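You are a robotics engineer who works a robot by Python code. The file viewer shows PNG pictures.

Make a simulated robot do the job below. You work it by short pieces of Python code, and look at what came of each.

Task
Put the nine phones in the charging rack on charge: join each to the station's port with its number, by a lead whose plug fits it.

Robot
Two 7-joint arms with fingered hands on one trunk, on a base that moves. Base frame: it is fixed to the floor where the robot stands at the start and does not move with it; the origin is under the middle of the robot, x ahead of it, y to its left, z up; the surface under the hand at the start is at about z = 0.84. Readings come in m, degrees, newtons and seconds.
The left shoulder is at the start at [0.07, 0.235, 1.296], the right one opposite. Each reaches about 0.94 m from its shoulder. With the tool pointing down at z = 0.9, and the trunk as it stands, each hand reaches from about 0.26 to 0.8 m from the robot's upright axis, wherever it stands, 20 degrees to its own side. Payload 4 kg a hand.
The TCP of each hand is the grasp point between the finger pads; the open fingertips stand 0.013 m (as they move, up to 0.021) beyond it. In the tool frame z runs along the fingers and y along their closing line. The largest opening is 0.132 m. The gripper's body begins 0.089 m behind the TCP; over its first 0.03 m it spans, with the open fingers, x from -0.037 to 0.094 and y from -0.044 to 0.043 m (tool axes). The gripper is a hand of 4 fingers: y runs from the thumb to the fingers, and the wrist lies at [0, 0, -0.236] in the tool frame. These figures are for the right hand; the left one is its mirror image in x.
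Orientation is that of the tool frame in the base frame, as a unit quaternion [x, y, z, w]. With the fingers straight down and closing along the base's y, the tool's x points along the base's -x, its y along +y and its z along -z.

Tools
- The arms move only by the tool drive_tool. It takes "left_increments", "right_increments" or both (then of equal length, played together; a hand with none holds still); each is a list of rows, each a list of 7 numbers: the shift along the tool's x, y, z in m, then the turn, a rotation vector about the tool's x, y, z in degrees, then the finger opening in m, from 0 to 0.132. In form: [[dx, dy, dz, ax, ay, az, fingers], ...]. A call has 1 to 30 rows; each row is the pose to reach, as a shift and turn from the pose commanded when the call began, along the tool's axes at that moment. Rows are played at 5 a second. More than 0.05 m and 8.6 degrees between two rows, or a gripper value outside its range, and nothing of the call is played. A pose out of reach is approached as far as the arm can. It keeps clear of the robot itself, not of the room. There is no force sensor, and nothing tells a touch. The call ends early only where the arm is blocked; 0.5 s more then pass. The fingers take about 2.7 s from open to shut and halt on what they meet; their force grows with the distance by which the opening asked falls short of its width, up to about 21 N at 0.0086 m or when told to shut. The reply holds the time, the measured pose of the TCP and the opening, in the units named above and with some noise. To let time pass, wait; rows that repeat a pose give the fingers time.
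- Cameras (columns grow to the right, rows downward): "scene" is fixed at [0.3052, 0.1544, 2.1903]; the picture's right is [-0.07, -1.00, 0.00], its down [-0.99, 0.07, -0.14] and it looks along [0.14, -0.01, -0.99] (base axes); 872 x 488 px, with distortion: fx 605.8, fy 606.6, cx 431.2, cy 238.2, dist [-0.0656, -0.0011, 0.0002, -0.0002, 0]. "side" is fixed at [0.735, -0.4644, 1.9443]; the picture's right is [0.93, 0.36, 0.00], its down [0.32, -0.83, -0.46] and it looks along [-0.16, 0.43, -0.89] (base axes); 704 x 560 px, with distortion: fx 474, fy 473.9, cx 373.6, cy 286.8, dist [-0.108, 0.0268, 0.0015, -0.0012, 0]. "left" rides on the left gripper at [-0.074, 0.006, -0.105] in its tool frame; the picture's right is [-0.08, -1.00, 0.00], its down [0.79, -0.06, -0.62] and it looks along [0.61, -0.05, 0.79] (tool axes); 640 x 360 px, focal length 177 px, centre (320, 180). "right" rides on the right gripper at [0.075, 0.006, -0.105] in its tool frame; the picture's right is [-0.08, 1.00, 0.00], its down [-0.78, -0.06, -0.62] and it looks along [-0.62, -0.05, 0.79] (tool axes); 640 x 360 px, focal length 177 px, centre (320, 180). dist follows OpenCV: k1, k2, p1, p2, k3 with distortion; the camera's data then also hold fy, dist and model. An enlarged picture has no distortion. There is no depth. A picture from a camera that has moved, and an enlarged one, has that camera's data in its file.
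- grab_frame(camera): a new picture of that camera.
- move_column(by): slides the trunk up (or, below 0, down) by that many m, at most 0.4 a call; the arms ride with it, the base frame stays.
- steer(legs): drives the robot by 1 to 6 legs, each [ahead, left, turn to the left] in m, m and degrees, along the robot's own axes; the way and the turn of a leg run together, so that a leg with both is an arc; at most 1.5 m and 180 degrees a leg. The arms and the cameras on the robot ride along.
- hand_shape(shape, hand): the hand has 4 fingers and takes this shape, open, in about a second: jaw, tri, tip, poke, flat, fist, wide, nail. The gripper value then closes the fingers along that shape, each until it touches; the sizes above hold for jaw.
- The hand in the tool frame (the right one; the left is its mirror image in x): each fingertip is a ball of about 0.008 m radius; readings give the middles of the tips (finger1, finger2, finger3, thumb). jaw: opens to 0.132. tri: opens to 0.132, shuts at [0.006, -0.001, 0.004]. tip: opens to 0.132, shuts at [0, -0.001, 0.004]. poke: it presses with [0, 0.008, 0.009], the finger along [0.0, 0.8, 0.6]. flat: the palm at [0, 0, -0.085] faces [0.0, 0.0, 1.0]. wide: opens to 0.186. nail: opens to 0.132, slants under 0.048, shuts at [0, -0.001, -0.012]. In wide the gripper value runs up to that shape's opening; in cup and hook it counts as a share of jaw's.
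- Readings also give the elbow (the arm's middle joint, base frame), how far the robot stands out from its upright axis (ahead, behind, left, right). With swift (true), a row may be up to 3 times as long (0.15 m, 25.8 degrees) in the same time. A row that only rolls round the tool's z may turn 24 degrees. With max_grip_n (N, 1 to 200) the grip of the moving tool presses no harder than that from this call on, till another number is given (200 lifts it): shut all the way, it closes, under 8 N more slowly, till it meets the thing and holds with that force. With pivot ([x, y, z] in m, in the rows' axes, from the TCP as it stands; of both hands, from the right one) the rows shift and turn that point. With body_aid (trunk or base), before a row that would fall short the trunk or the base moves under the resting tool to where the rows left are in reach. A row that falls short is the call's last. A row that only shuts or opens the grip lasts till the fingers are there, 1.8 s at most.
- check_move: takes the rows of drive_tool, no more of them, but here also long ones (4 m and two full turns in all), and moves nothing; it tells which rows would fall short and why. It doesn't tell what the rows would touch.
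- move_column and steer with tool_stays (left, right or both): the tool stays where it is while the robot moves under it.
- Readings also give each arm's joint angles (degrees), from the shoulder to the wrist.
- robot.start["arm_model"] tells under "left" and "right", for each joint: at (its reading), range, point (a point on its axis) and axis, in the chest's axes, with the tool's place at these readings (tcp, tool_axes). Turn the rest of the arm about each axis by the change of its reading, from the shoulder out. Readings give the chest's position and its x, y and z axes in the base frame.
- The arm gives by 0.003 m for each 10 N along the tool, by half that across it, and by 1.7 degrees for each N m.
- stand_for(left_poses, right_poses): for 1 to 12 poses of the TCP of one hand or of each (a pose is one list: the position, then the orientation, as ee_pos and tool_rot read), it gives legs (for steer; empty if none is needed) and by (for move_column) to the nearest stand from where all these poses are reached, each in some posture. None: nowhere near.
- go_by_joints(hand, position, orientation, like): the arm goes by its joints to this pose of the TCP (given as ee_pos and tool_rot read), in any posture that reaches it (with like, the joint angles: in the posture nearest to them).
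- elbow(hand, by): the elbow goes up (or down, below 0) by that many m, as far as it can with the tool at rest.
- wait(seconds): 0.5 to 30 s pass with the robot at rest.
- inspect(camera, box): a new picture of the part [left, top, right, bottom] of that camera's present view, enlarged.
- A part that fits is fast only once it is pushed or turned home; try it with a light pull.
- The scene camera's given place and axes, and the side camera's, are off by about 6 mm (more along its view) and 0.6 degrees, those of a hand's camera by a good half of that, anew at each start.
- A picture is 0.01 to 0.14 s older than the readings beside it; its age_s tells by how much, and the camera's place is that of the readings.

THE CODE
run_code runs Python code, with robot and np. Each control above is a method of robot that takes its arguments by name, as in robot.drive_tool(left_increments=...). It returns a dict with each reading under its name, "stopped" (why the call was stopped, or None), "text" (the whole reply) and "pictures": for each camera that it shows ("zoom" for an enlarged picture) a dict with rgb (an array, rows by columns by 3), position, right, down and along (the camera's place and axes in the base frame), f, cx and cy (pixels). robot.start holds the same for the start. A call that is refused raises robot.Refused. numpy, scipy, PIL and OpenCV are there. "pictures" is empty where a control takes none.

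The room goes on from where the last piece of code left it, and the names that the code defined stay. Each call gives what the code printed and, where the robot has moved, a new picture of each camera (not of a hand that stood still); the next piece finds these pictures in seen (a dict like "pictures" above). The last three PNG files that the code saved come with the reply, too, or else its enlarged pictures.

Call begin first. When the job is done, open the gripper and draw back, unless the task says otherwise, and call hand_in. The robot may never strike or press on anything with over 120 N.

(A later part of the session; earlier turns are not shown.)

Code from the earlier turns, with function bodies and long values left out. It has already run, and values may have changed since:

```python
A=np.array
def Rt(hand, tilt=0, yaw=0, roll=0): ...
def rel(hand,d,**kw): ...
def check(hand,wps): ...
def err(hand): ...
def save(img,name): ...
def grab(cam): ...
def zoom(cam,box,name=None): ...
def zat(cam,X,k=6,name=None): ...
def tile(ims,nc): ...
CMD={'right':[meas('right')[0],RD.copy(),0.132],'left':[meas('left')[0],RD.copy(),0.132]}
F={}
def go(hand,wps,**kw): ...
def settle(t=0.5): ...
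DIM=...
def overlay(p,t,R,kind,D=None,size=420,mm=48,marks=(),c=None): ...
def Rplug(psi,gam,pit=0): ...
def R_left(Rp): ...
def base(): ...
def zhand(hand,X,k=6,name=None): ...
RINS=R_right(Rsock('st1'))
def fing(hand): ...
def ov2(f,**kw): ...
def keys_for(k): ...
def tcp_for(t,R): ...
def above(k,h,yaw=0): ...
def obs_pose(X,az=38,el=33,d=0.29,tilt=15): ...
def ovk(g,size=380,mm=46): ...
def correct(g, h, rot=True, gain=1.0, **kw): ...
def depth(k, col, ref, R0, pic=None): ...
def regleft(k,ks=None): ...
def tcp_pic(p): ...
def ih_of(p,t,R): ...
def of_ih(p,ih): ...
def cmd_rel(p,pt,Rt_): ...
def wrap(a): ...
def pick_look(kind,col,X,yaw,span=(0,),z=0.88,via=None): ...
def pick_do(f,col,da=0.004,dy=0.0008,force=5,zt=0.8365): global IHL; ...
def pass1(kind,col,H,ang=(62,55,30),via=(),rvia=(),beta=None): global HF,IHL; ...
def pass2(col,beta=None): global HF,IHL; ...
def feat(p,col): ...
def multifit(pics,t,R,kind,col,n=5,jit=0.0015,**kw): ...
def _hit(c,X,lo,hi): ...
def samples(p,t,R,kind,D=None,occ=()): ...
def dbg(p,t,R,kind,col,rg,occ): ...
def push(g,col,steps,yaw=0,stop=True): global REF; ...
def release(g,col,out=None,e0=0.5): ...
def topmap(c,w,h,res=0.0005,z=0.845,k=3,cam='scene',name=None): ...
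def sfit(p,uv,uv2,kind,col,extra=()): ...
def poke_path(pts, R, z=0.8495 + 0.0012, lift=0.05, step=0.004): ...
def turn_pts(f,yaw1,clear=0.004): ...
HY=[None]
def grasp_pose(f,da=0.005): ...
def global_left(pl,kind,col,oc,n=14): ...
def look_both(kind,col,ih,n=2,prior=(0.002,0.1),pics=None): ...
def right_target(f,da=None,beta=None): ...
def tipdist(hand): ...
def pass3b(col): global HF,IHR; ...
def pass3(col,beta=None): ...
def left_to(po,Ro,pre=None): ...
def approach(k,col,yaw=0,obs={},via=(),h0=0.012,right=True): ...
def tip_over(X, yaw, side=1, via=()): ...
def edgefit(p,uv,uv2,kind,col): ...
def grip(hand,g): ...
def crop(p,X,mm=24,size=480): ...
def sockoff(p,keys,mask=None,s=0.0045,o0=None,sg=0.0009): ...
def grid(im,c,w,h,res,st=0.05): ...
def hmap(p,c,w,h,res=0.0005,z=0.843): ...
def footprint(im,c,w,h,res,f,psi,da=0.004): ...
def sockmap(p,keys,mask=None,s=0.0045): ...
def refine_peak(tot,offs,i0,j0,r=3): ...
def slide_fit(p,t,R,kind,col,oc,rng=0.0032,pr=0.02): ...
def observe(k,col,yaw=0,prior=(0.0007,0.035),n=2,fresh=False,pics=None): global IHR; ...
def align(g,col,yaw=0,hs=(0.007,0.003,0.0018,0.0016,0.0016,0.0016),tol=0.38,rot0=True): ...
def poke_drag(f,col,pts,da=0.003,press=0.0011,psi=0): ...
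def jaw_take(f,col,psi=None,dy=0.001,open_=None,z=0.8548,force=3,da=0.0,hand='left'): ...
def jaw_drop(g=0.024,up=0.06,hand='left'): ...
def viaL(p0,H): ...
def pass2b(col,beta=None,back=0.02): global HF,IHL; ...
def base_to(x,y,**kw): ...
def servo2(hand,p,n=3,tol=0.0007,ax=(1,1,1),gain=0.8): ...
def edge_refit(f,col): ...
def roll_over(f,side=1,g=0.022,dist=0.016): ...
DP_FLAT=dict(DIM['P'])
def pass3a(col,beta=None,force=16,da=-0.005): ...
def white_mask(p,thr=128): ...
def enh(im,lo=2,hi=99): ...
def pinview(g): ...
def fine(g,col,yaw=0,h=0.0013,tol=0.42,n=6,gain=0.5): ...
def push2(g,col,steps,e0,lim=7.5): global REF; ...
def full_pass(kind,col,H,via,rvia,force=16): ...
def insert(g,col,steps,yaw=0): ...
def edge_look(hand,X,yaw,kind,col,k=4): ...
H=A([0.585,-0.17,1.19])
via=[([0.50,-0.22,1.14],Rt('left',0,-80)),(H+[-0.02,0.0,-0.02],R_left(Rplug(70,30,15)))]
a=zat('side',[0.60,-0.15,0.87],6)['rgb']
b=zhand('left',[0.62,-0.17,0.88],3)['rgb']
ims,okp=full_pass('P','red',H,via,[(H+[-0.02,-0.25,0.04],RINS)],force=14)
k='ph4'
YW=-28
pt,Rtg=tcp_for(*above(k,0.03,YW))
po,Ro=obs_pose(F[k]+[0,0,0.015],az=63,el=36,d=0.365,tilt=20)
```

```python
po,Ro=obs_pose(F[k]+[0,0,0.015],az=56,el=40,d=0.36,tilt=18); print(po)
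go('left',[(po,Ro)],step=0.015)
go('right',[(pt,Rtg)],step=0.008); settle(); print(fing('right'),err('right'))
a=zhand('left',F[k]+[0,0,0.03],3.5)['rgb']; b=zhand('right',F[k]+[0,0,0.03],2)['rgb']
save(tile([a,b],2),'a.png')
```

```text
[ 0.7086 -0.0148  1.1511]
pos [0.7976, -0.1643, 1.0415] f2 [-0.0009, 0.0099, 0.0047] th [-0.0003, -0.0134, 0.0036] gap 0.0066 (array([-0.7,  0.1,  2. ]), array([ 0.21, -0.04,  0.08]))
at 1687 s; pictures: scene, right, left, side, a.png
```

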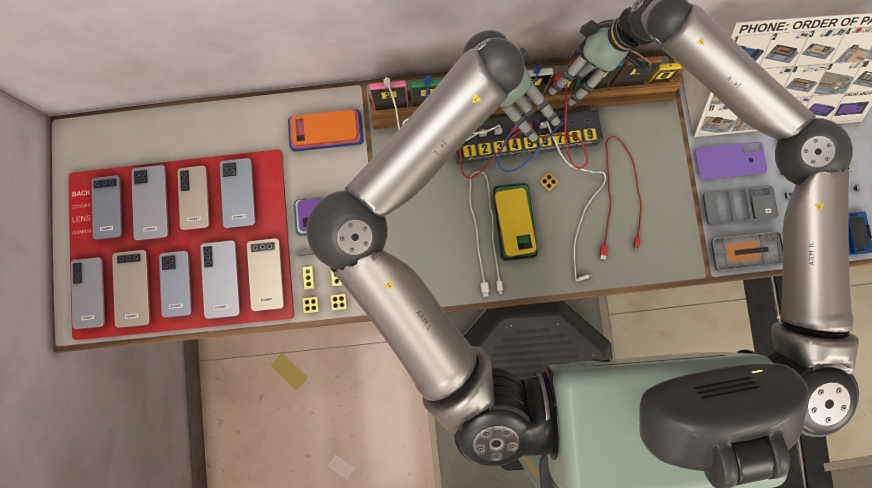

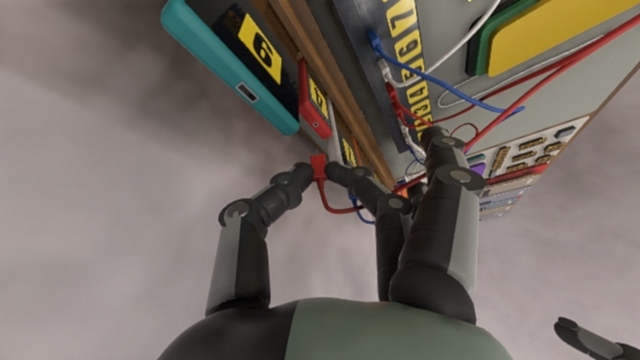

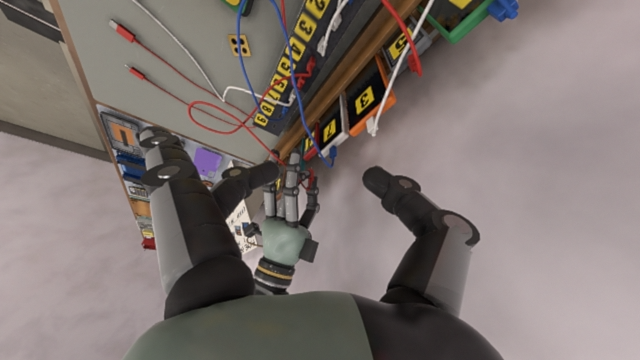

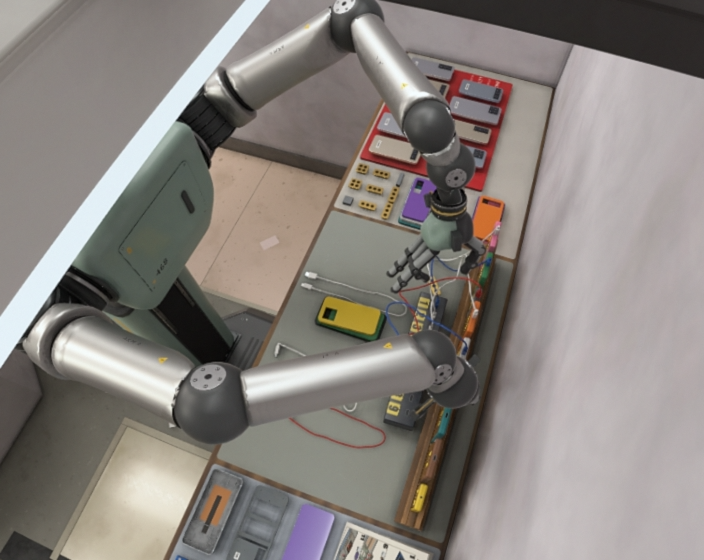

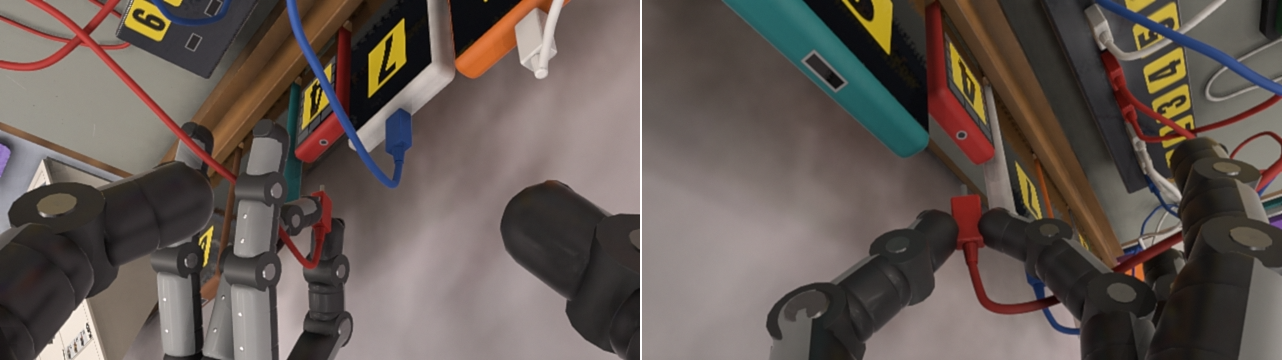

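```python
rel('right',[0,0,-0.010],step=0.005); settle()
g=observe(k,'red',YW,prior=(0.002,0.15),n=5); ims=ovk(g,size=380,mm=56)
save(tile(ims,2),'a.png')
```

```text
ph4 h 20.28 w -1.48 n 0.83 | ang [ 1.4 -0.4 -1.5] | 135/161 ray 0.12 sock [0.61 0.74] off [-1.1 -0.5] [-0.5  0.1] | ih [-1.5 -1.2 10. ] [ 1.5 -3.7 -1.3] | err [-0.8 -1.5  0.5]
at 1689 s; pictures: scene, right, side, a.png
```

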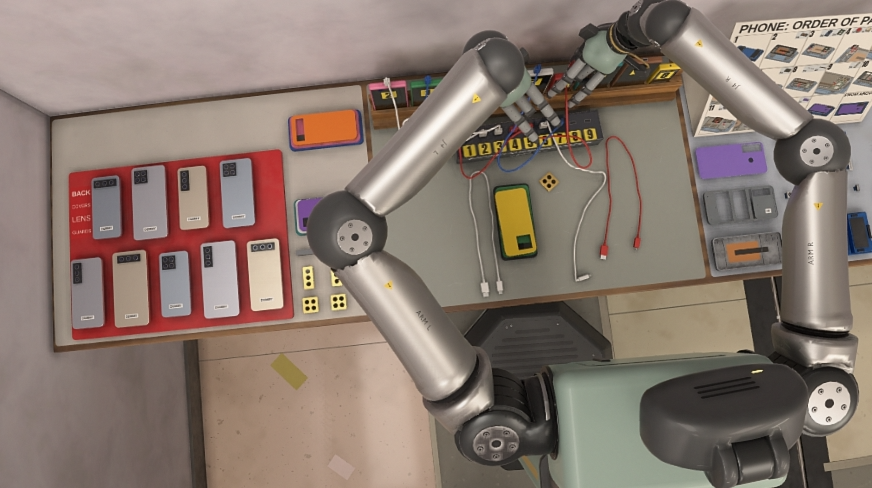

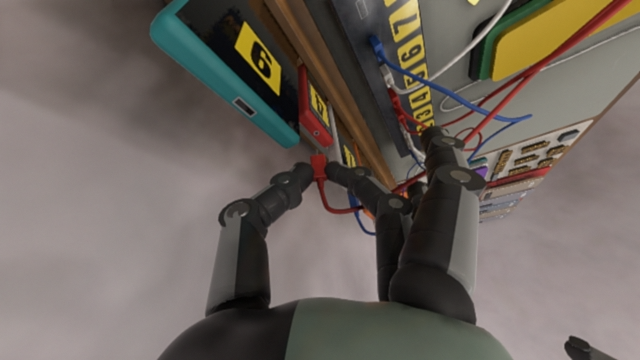

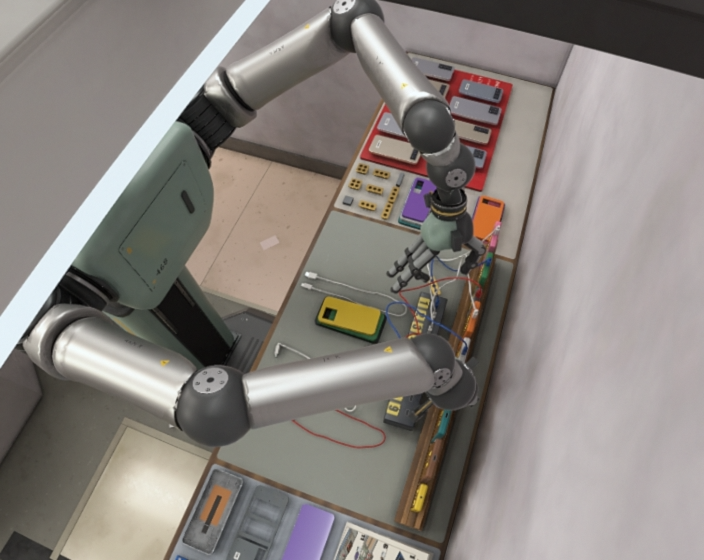

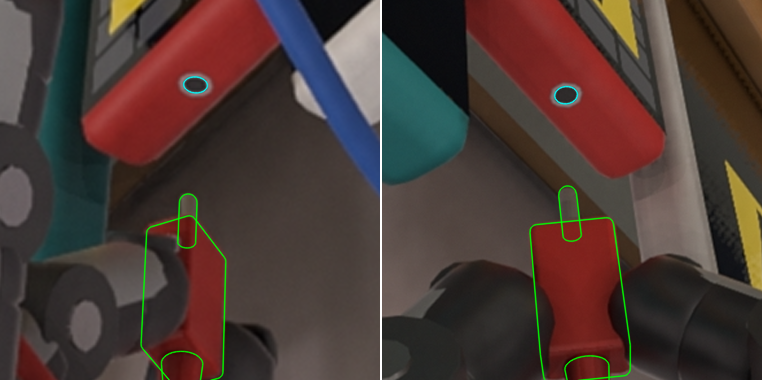

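```python
correct(g,0.010,step=0.004); settle(); g=observe(k,'red',YW); ims=ovk(g,size=300,mm=44)
correct(g,0.005,rot=False,step=0.004); settle(); g=observe(k,'red',YW); ims+=ovk(g,size=300,mm=44)
save(tile(ims,4),'a.png')
```

```text
ph4 h 10.37 w 1.33 n 0.44 | ang [-0.5 -0.3 -0.4] | 123/159 ray 0.10 sock [0.56 0.8 ] off [-1.1 -0.6] [-0.3  1.1] | ih [-1.4 -1.2 10. ] [ 1.5 -3.7 -1.3] | err [-0.7  0.7  0.4]
ph4 h 5.18 w -1.55 n 0.05 | ang [ 0.  -0.2 -0.2] | 127/157 ray 0.11 sock [0.58 0.79] off [-1.1 -0.6] [-0.1  0.3] | ih [-1.5 -1.2 10. ] [ 1.6 -3.7 -1.4] | err [-0.4 -1.7  2.5]
at 1692 s; pictures: scene, right, side, a.png
```

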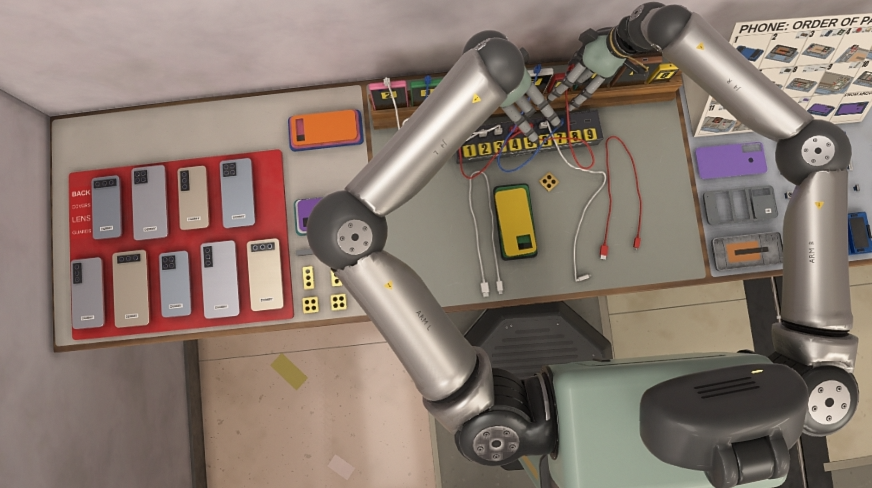

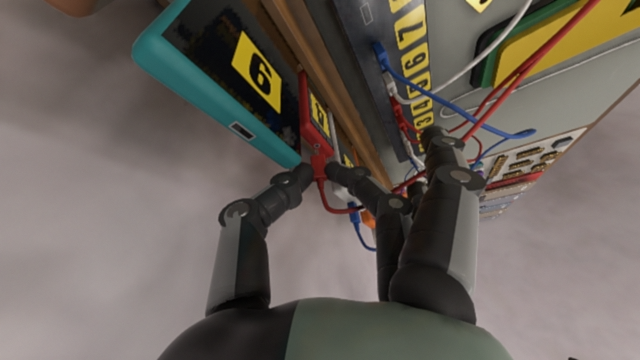

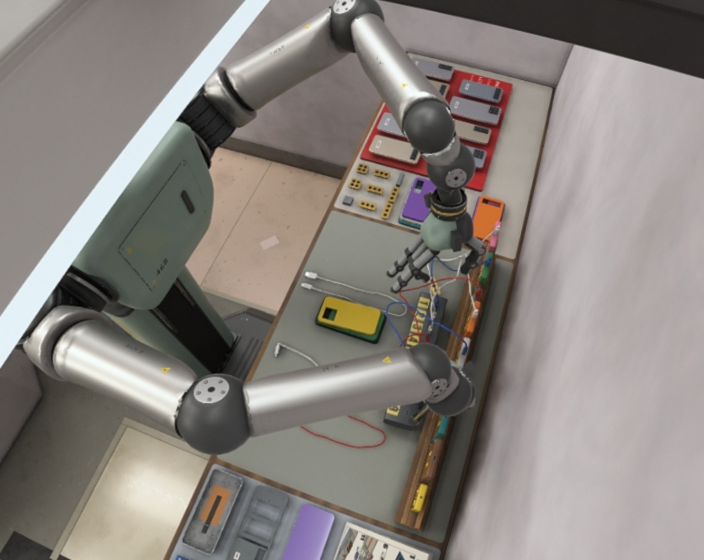

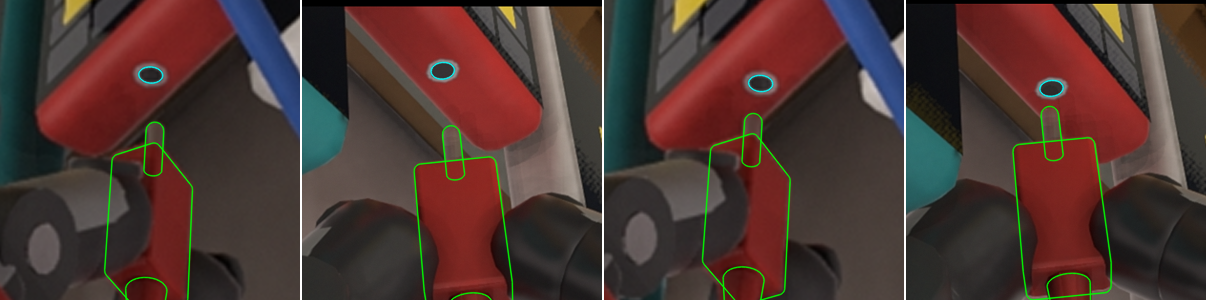

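```python
g,okk=fine(g,'red',YW,h=0.0016,tol=0.4); print(okk)
if -g['d'][0]>2.8:
    rel('right',[0,0,(g['d'][0]+1.8)/1000],step=0.002); settle(); g=observe(k,'red',YW); g,okk=fine(g,'red',YW,h=0.0016,tol=0.4); print(okk)
save(tile(ovk(g,size=400,mm=24)+[crop(p,F[k]+[0,0,0.002],16,400) for p in g['pics']],2),'a.png')
```

```text
ph4 h 2.92 w -1.11 n -0.65 | ang [-0.1 -0.3 -0.8] | 114/162 ray 0.04 sock [0.56 0.6 ] off [-1.2 -0.6] [-0.1  1.3] | ih [-1.5 -1.2 10. ] [ 1.7 -3.7 -1.6] | err [-0.5 -1.5  1.5]
ph4 h 1.45 w 0.10 n 0.08 | ang [ 0.3 -0.1  0.8] | 120/166 ray 0.14 sock [0.39 0.53] off [-1.  -0.7] [-0.7  0.8] | ih [-1.6 -1.2 10.2] [ 1.9 -3.7 -1.1] | err [-1.6 -1.1  1.4]
True
at 1694 s; pictures: scene, right, side, a.png
```

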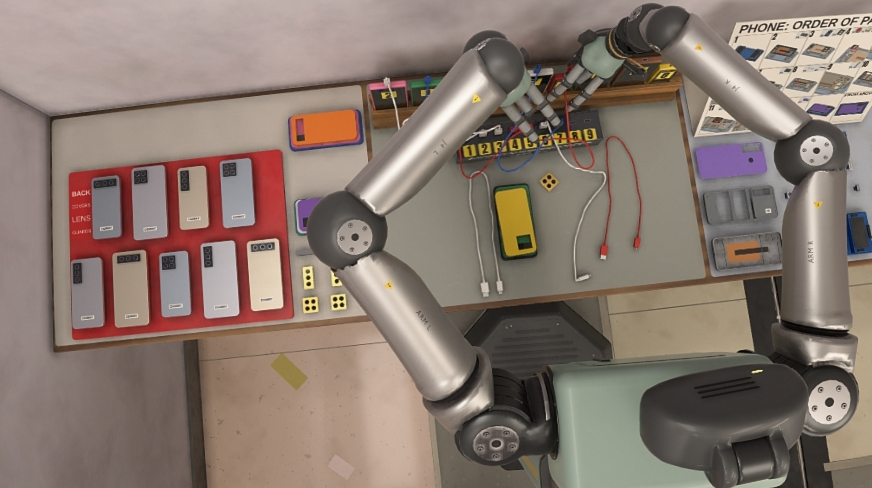

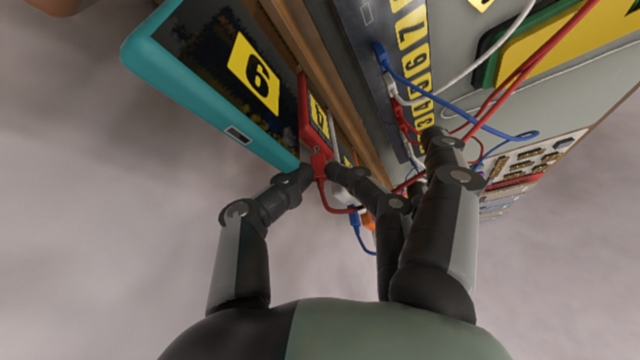

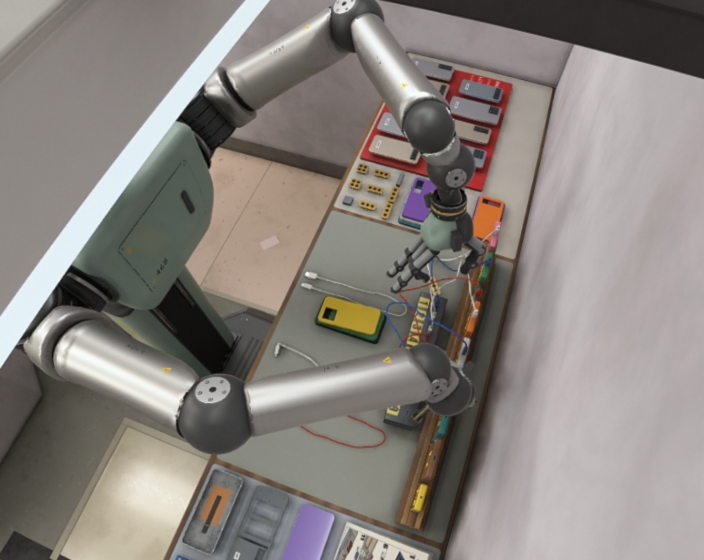

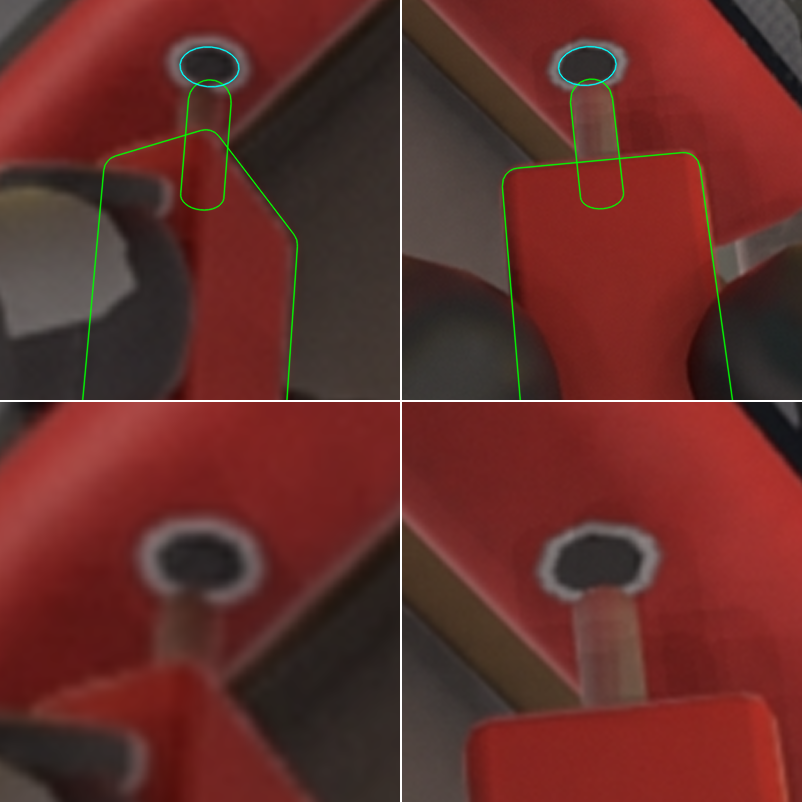

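```python
e0=0.9; REF=g['pics'][0]; out=[]; ims=[]
for d in([0.0003,0.0002,-0.0025],[0,0,-0.0025]):
    rel('right',d,step=0.0015,max_grip_n=20,tol=0.013); f=depth(k,'red',REF,g['Rs']); ims+=[ov2(f,size=300,mm=36)[0],crop(zhand('right',F[k],6),F[k]+[0,0,0.005],30,300)]
save(tile(ims,4),'a.png')
```

```text
ph4 depth 1.44 of 8.8 miss 0.06 ang [-0.1  0.5 -1. ] 37/64 | cmd z 1.0083 err [ 0.3 -0.8  1.1] gap 0.0065
ph4 depth 2.16 of 8.8 miss 0.36 ang [ 0.3 -1.2  0.3] 37/62 | cmd z 1.0058 err [-0.3 -1.   1.4] gap 0.0066
at 1696 s; pictures: scene, right, side, a.png
```

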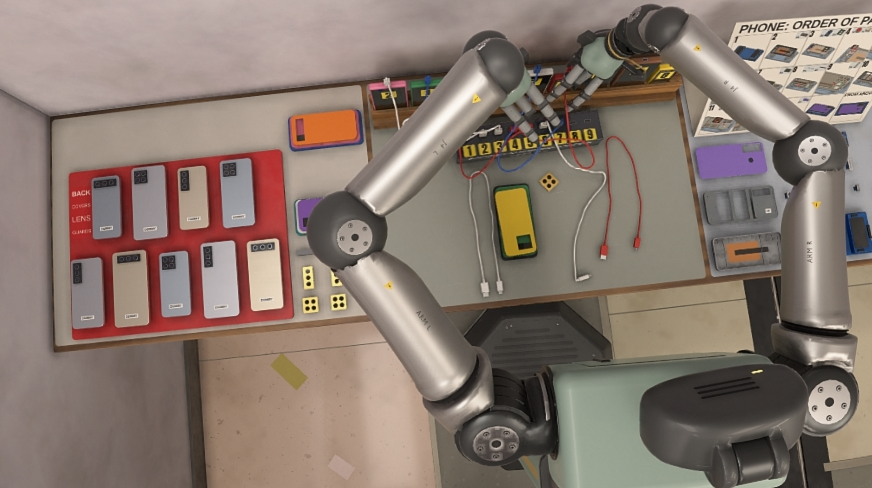

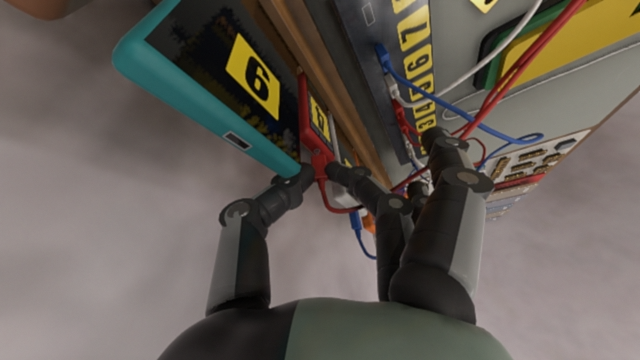

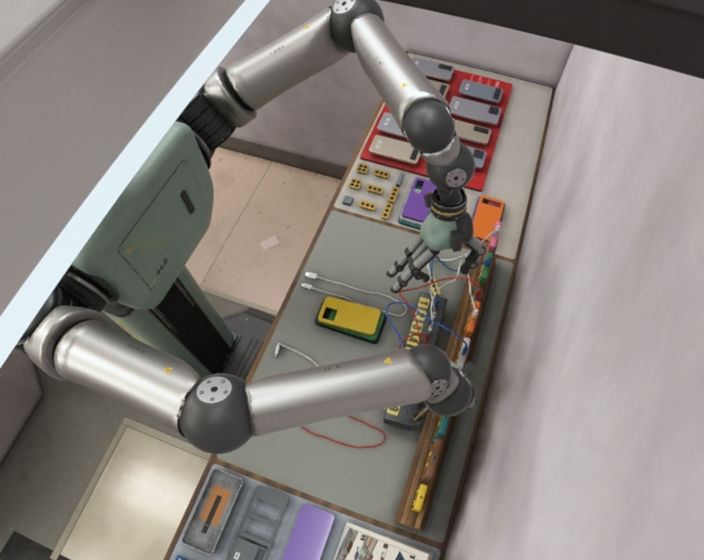

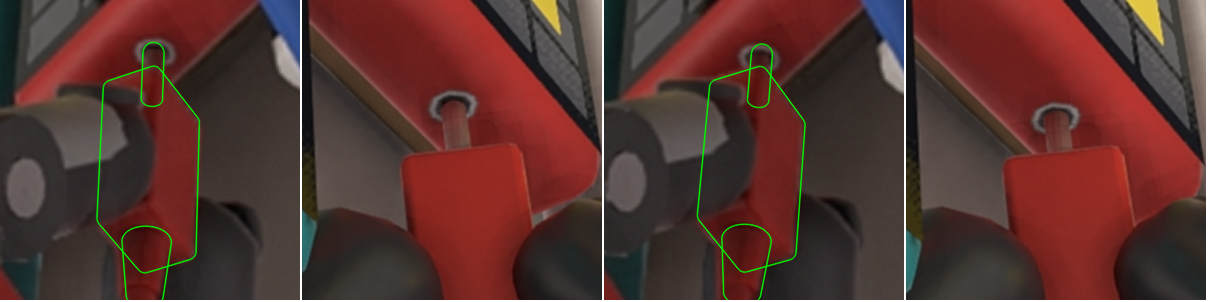

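```python
ims=[]
for dz in(0.003,0.003,0.002,0.002,0.0015,0.0015,0.001):
    rel('right',[0,0,-dz],step=0.0015,max_grip_n=20,tol=0.013); f=depth(k,'red',REF,g['Rs']); e=err('right')[0][2]-e0
    ims+=[ov2(f,size=240,mm=40)[0],crop(zhand('right',F[k],6),F[k]+[0,0,0.005],30,240)]
    if e>6.5 or (f['depth']>8.3 and e>4.5): break
save(tile(ims,4),'a.png')
```

```text
ph4 depth 2.51 of 8.8 miss 0.00 ang [-0.  -1.6 -1.4] 42/59 | cmd z 1.0028 err [-1.4 -0.2  3.8] gap 0.0068
ph4 depth 4.21 of 8.8 miss 0.65 ang [ 0.6 -1.5 -1.4] 38/62 | cmd z 0.9998 err [-0.4 -1.9  3.9] gap 0.0068
ph4 depth 7.14 of 8.8 miss 0.62 ang [-0.4 -0.2  0.5] 31/59 | cmd z 0.9978 err [ 0.2 -0.3  3.6] gap 0.0069
ph4 depth 8.65 of 8.8 miss 0.02 ang [-0.5 -2.1 -2. ] 39/60 | cmd z 0.9958 err [-0.7 -1.2  4.6] gap 0.0069
ph4 depth 8.49 of 8.8 miss 0.79 ang [-0.7 -0.1 -0.1] 29/63 | cmd z 0.9943 err [ 0.2 -1.5  6. ] gap 0.0069
at 1699 s; pictures: scene, right, side, a.png
```

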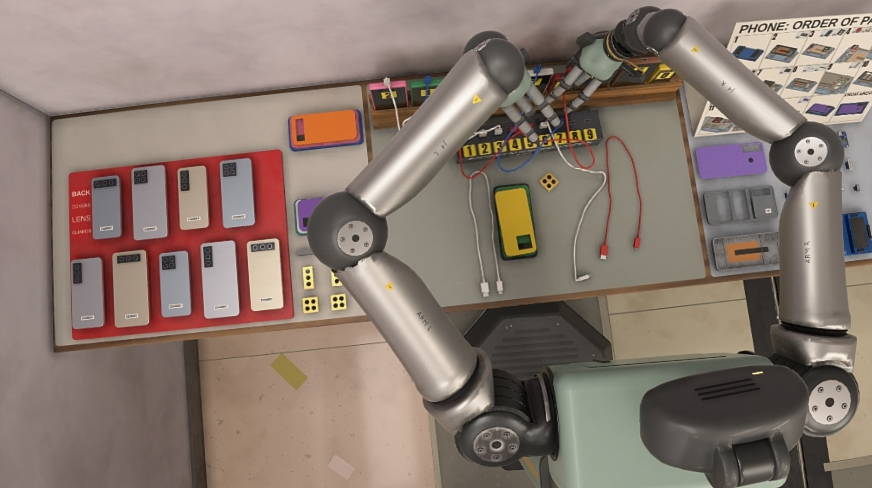

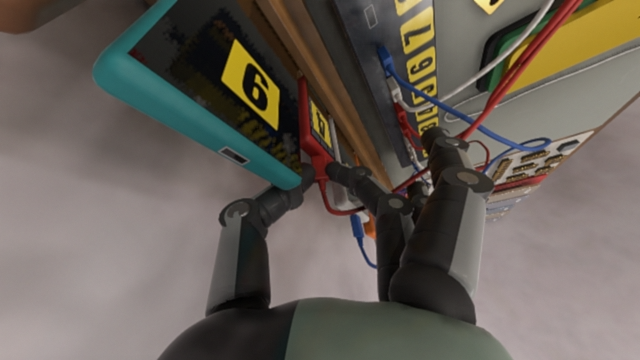

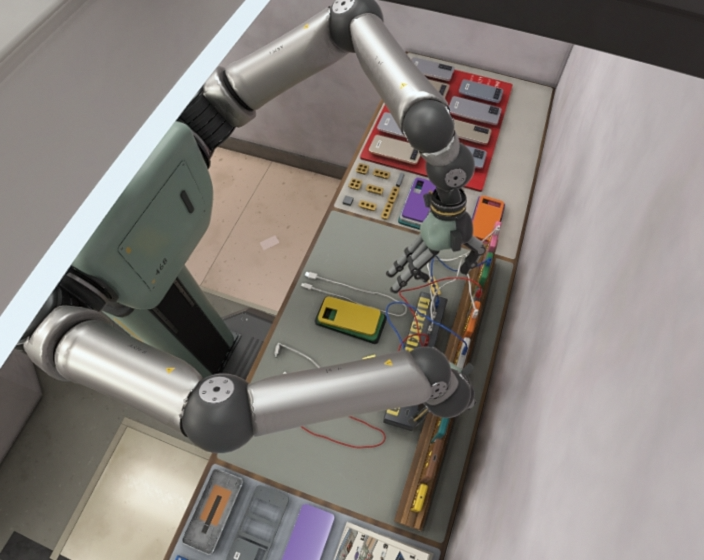

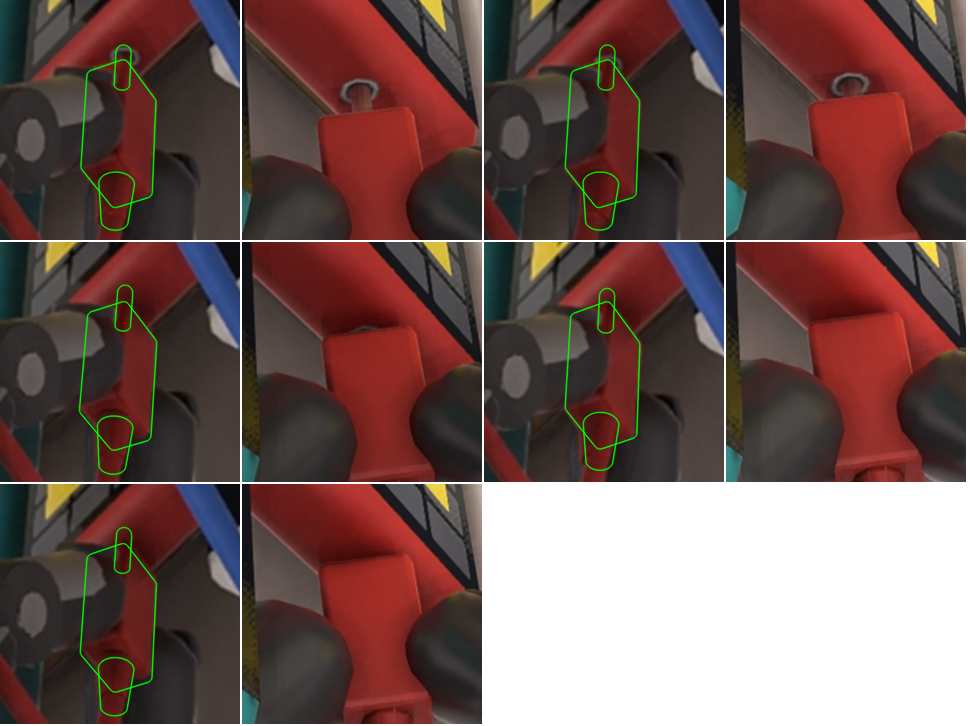

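```python
rel('right',[0,0,-0.001],step=0.0015,max_grip_n=20,tol=0.013); f=depth(k,'red',REF,g['Rs'])
out=release(g,'red',e0=0.9,out=[[0,-0.002,0.025],[-0.003,-0.012,0.09],[-0.05,-0.08,0.19]])
DIM['P']=DP_FLAT
save(tile([crop(zhand('left',F[k],6),F[k]+[0,0,0.01],50,400),zhand('left',F[k]+[-0.08,0,0],1.6)['rgb']],2),'a.png')
```

```text
ph4 depth 9.22 of 8.8 miss 0.37 ang [-1.3 -0.7  0.2] 34/62 | cmd z 0.9933 err [-0.  -1.8  6.8] gap 0.0069
ph4 depth 9.27 of 8.8 miss 0.50 ang [ 0.  -1.4 -1.6] 41/60 | cmd z 0.9995 err [-0.7 -0.8  1.1] gap 0.0067
ph4 depth 9.77 of 8.8 miss 0.66 ang [-0.2 -1.4 -1.4] 35/57 | cmd z 1.0007 err [0.4 0.3 0.5] gap 0.0067
ph4 depth 9.76 of 8.8 miss 1.66 ang [-0.4  0.  -0.5] 29/80 | cmd z 1.1887 err [-2.3 -0.6  1.1] gap 0.0283
at 1709 s; pictures: scene, right, side, a.png
```

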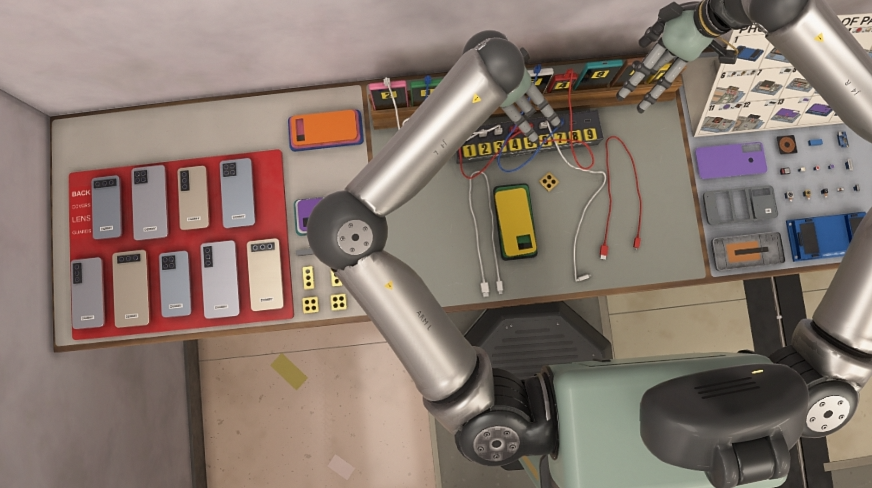

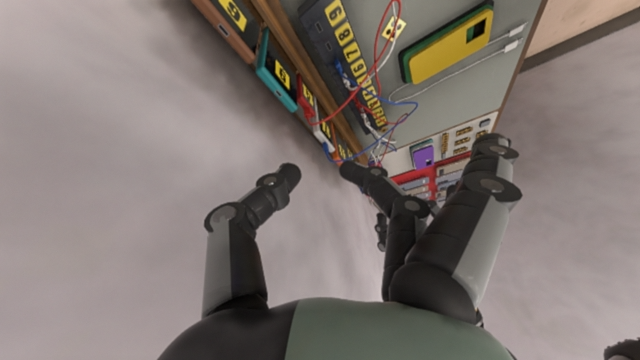

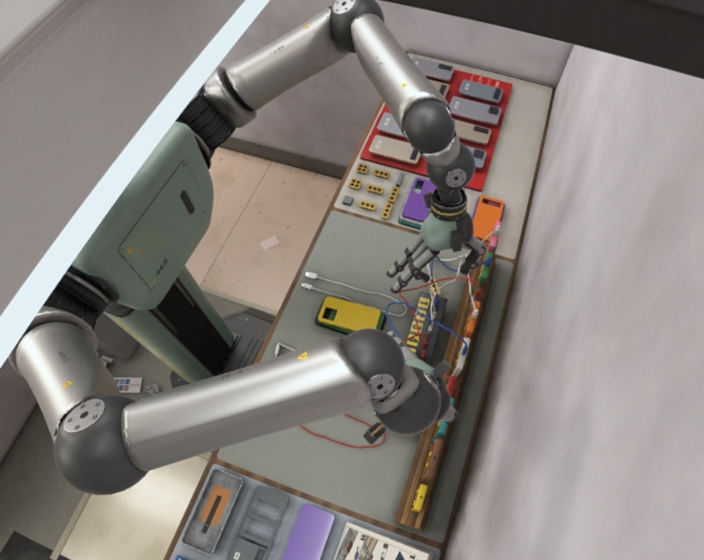

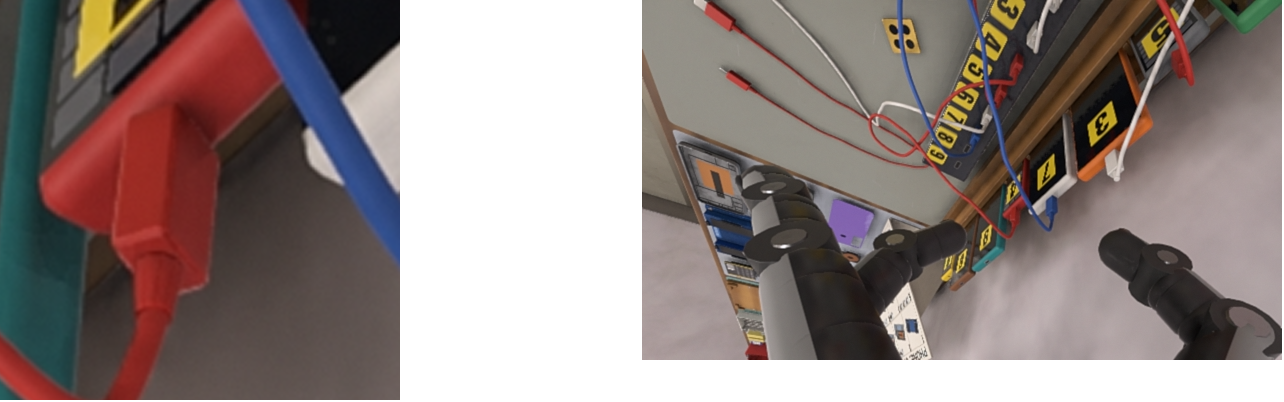

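```python
go('left',[([0.58,0.08,1.17],Rt('left',0,-30)),([0.46,0.14,1.12],Rt('left',0,-20))])
go('right',[([0.60,-0.42,1.20],RINS)])
im,p=topmap((0.60,-0.20),0.46,0.48,res=0.00055,k=2.2,name='a.png')
zat('side',[0.66,-0.18,0.90],3,name='b.png')
```

```text
at 1714 s; pictures: scene, right, left, side, a.png, b.png
```

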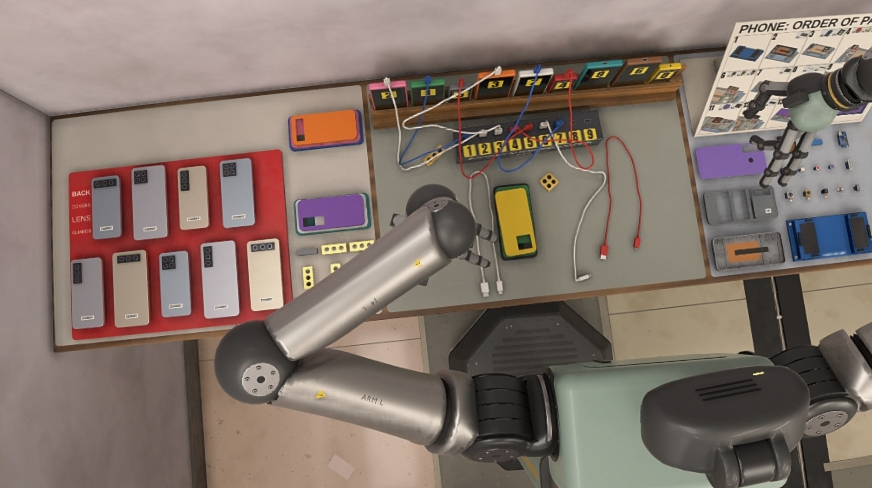

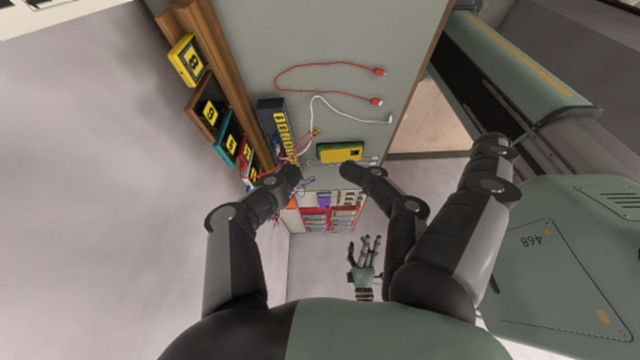

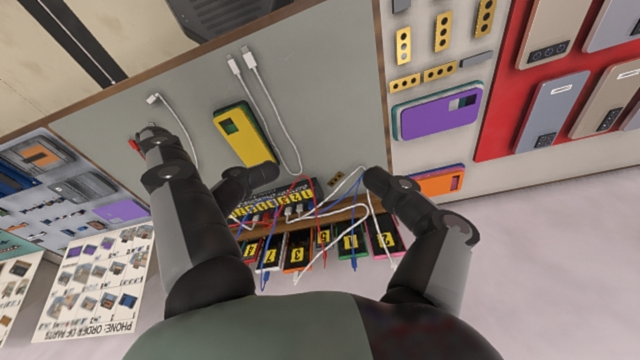

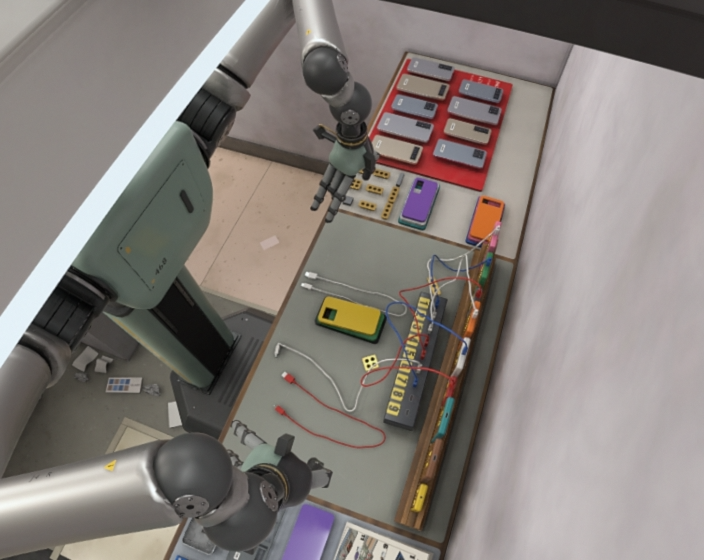

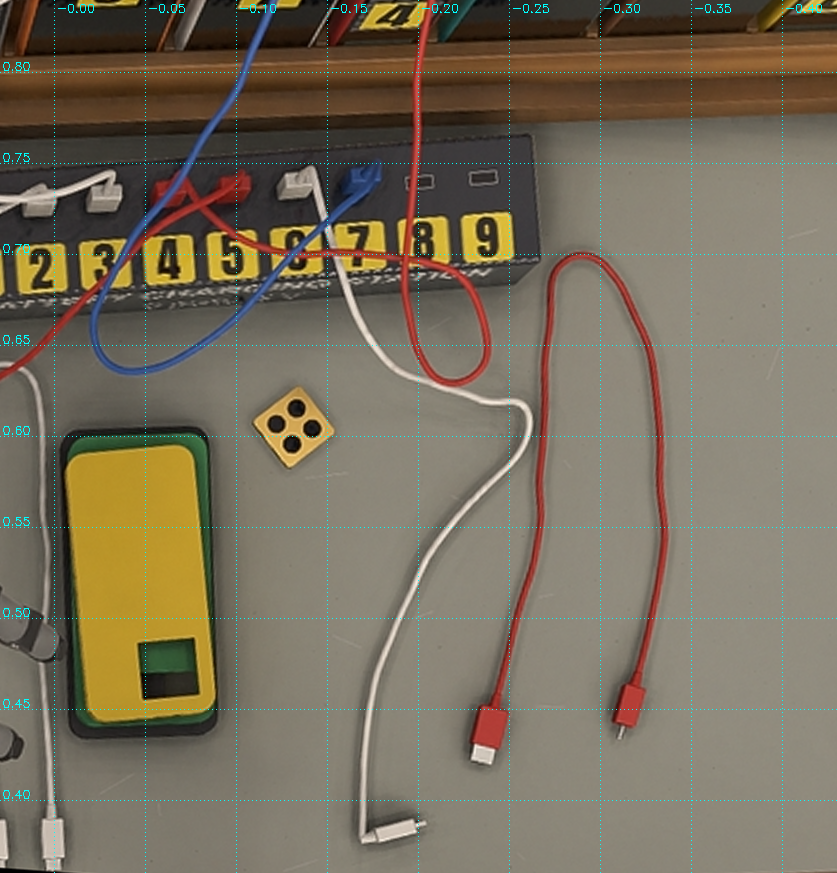

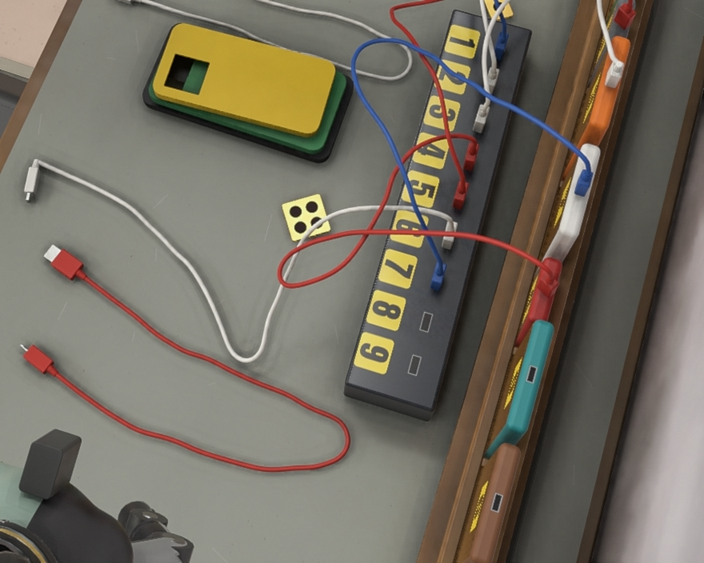

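```python
go('right',[([0.52,-0.42,1.18],RINS,0.024)])
base_to(0.085,-0.25)
grip('left',0.026); HY[0]=None
f=pick_look('A','red',[0.44,-0.238],167,span=(-5,0,5),via=[([0.44,-0.15,1.06],Rt('left',0,-15))])
c=(0.43,-0.26); im0=hmap(grab('left'),c,0.24,0.16,0.0004)
ims=[overlay(f['pics'][0],f['t'],f['R'],'A',size=400)]
for psi in(-13,-20): ims.append(footprint(im0.copy(),c,0.24,0.16,0.0004,f,psi))
save(tile(ims,2),'a.png')
```

```text
base [ 0.0936 -0.2497  0.1   ] 0
plug [ 0.4397 -0.2386  0.844 ] 165.8 good 115/124 rms 0.10 sd [0.12 0.04 0.22 0.17 0.17 0.17]
at 1722 s; pictures: scene, right, left, side, a.png
```

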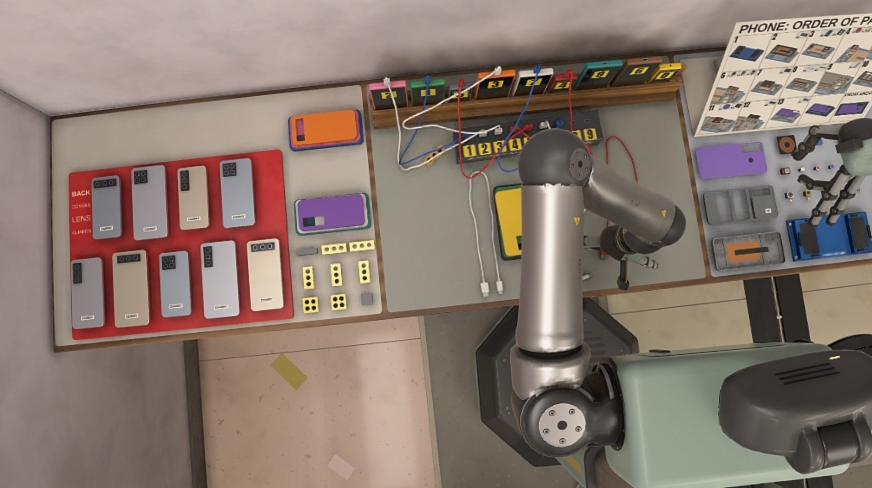

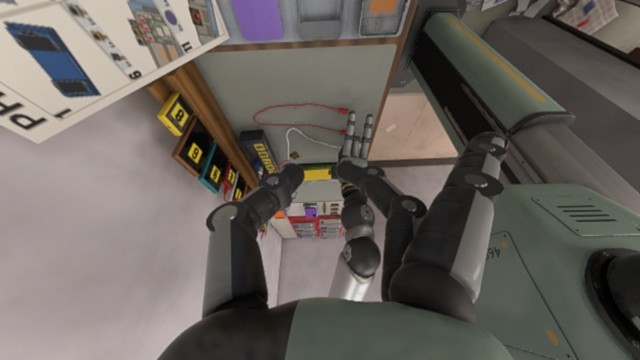

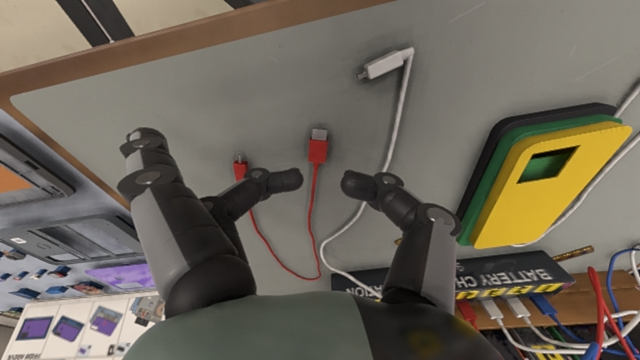

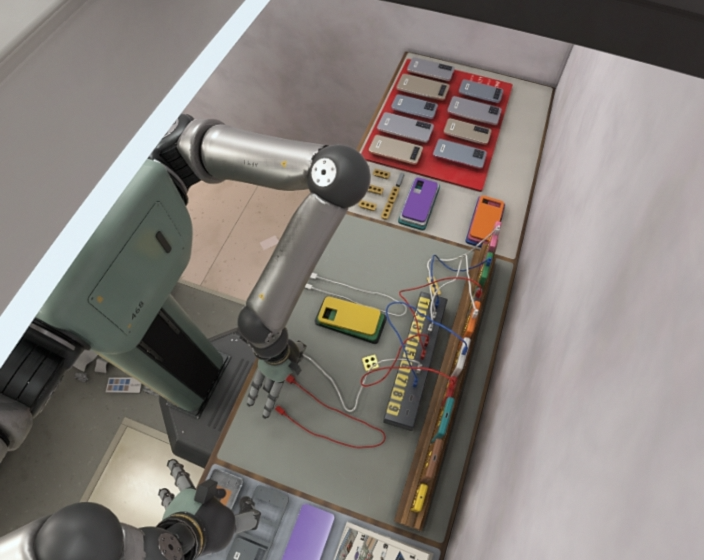

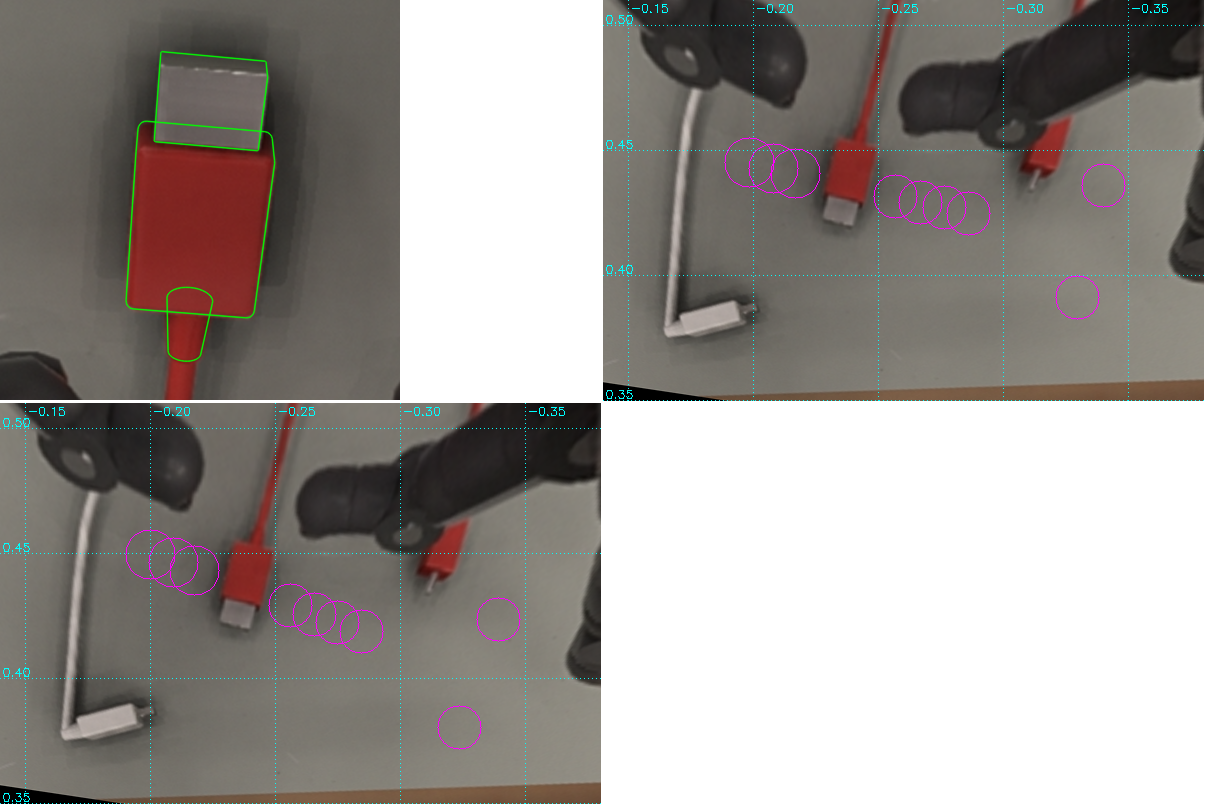

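```python
HY[0]=-18
ims=pick_do(f,'red',zt=0.836); HY[0]=None; save(tile(ims,2),'a.png')
H=A([0.60,-0.19,1.13]); via=viaL(CMD['left'][0],H); print(check('left',via+[(H,R_left(Rplug(62,55,30)))]))
```

```text
fine [2.6457 1.0138] good 121/124 rms 0.08 sd [0.12 0.04 0.19 0.17 0.16 0.17] zerr 0.4
pos [0.4374, -0.2379, 0.8365] f2 [-0.0002, 0.0199, -0.0111] th [0.0007, -0.0215, -0.0132] gap 0.0254
pos [0.4363, -0.2402, 0.8515] f2 [-0.0003, 0.0127, -0.0109] th [0.0004, -0.0184, -0.0125] gap 0.0116
in hand [ 3.3864 -2.4935 -6.1014] [ 3.4 -0.1  1.2] good 91/97 rms 0.09 sd [0.45 0.11 0.61 0.73 0.82 0.28]
every row is in reach
left fingertips at the last pose, as now bent (base frame): [[0.549, -0.182, 1.056], [0.586, -0.186, 1.127], [0.535, -0.218, 1.082], [0.605, -0.182, 1.149]]
at 1729 s; pictures: scene, left, side, a.png
```

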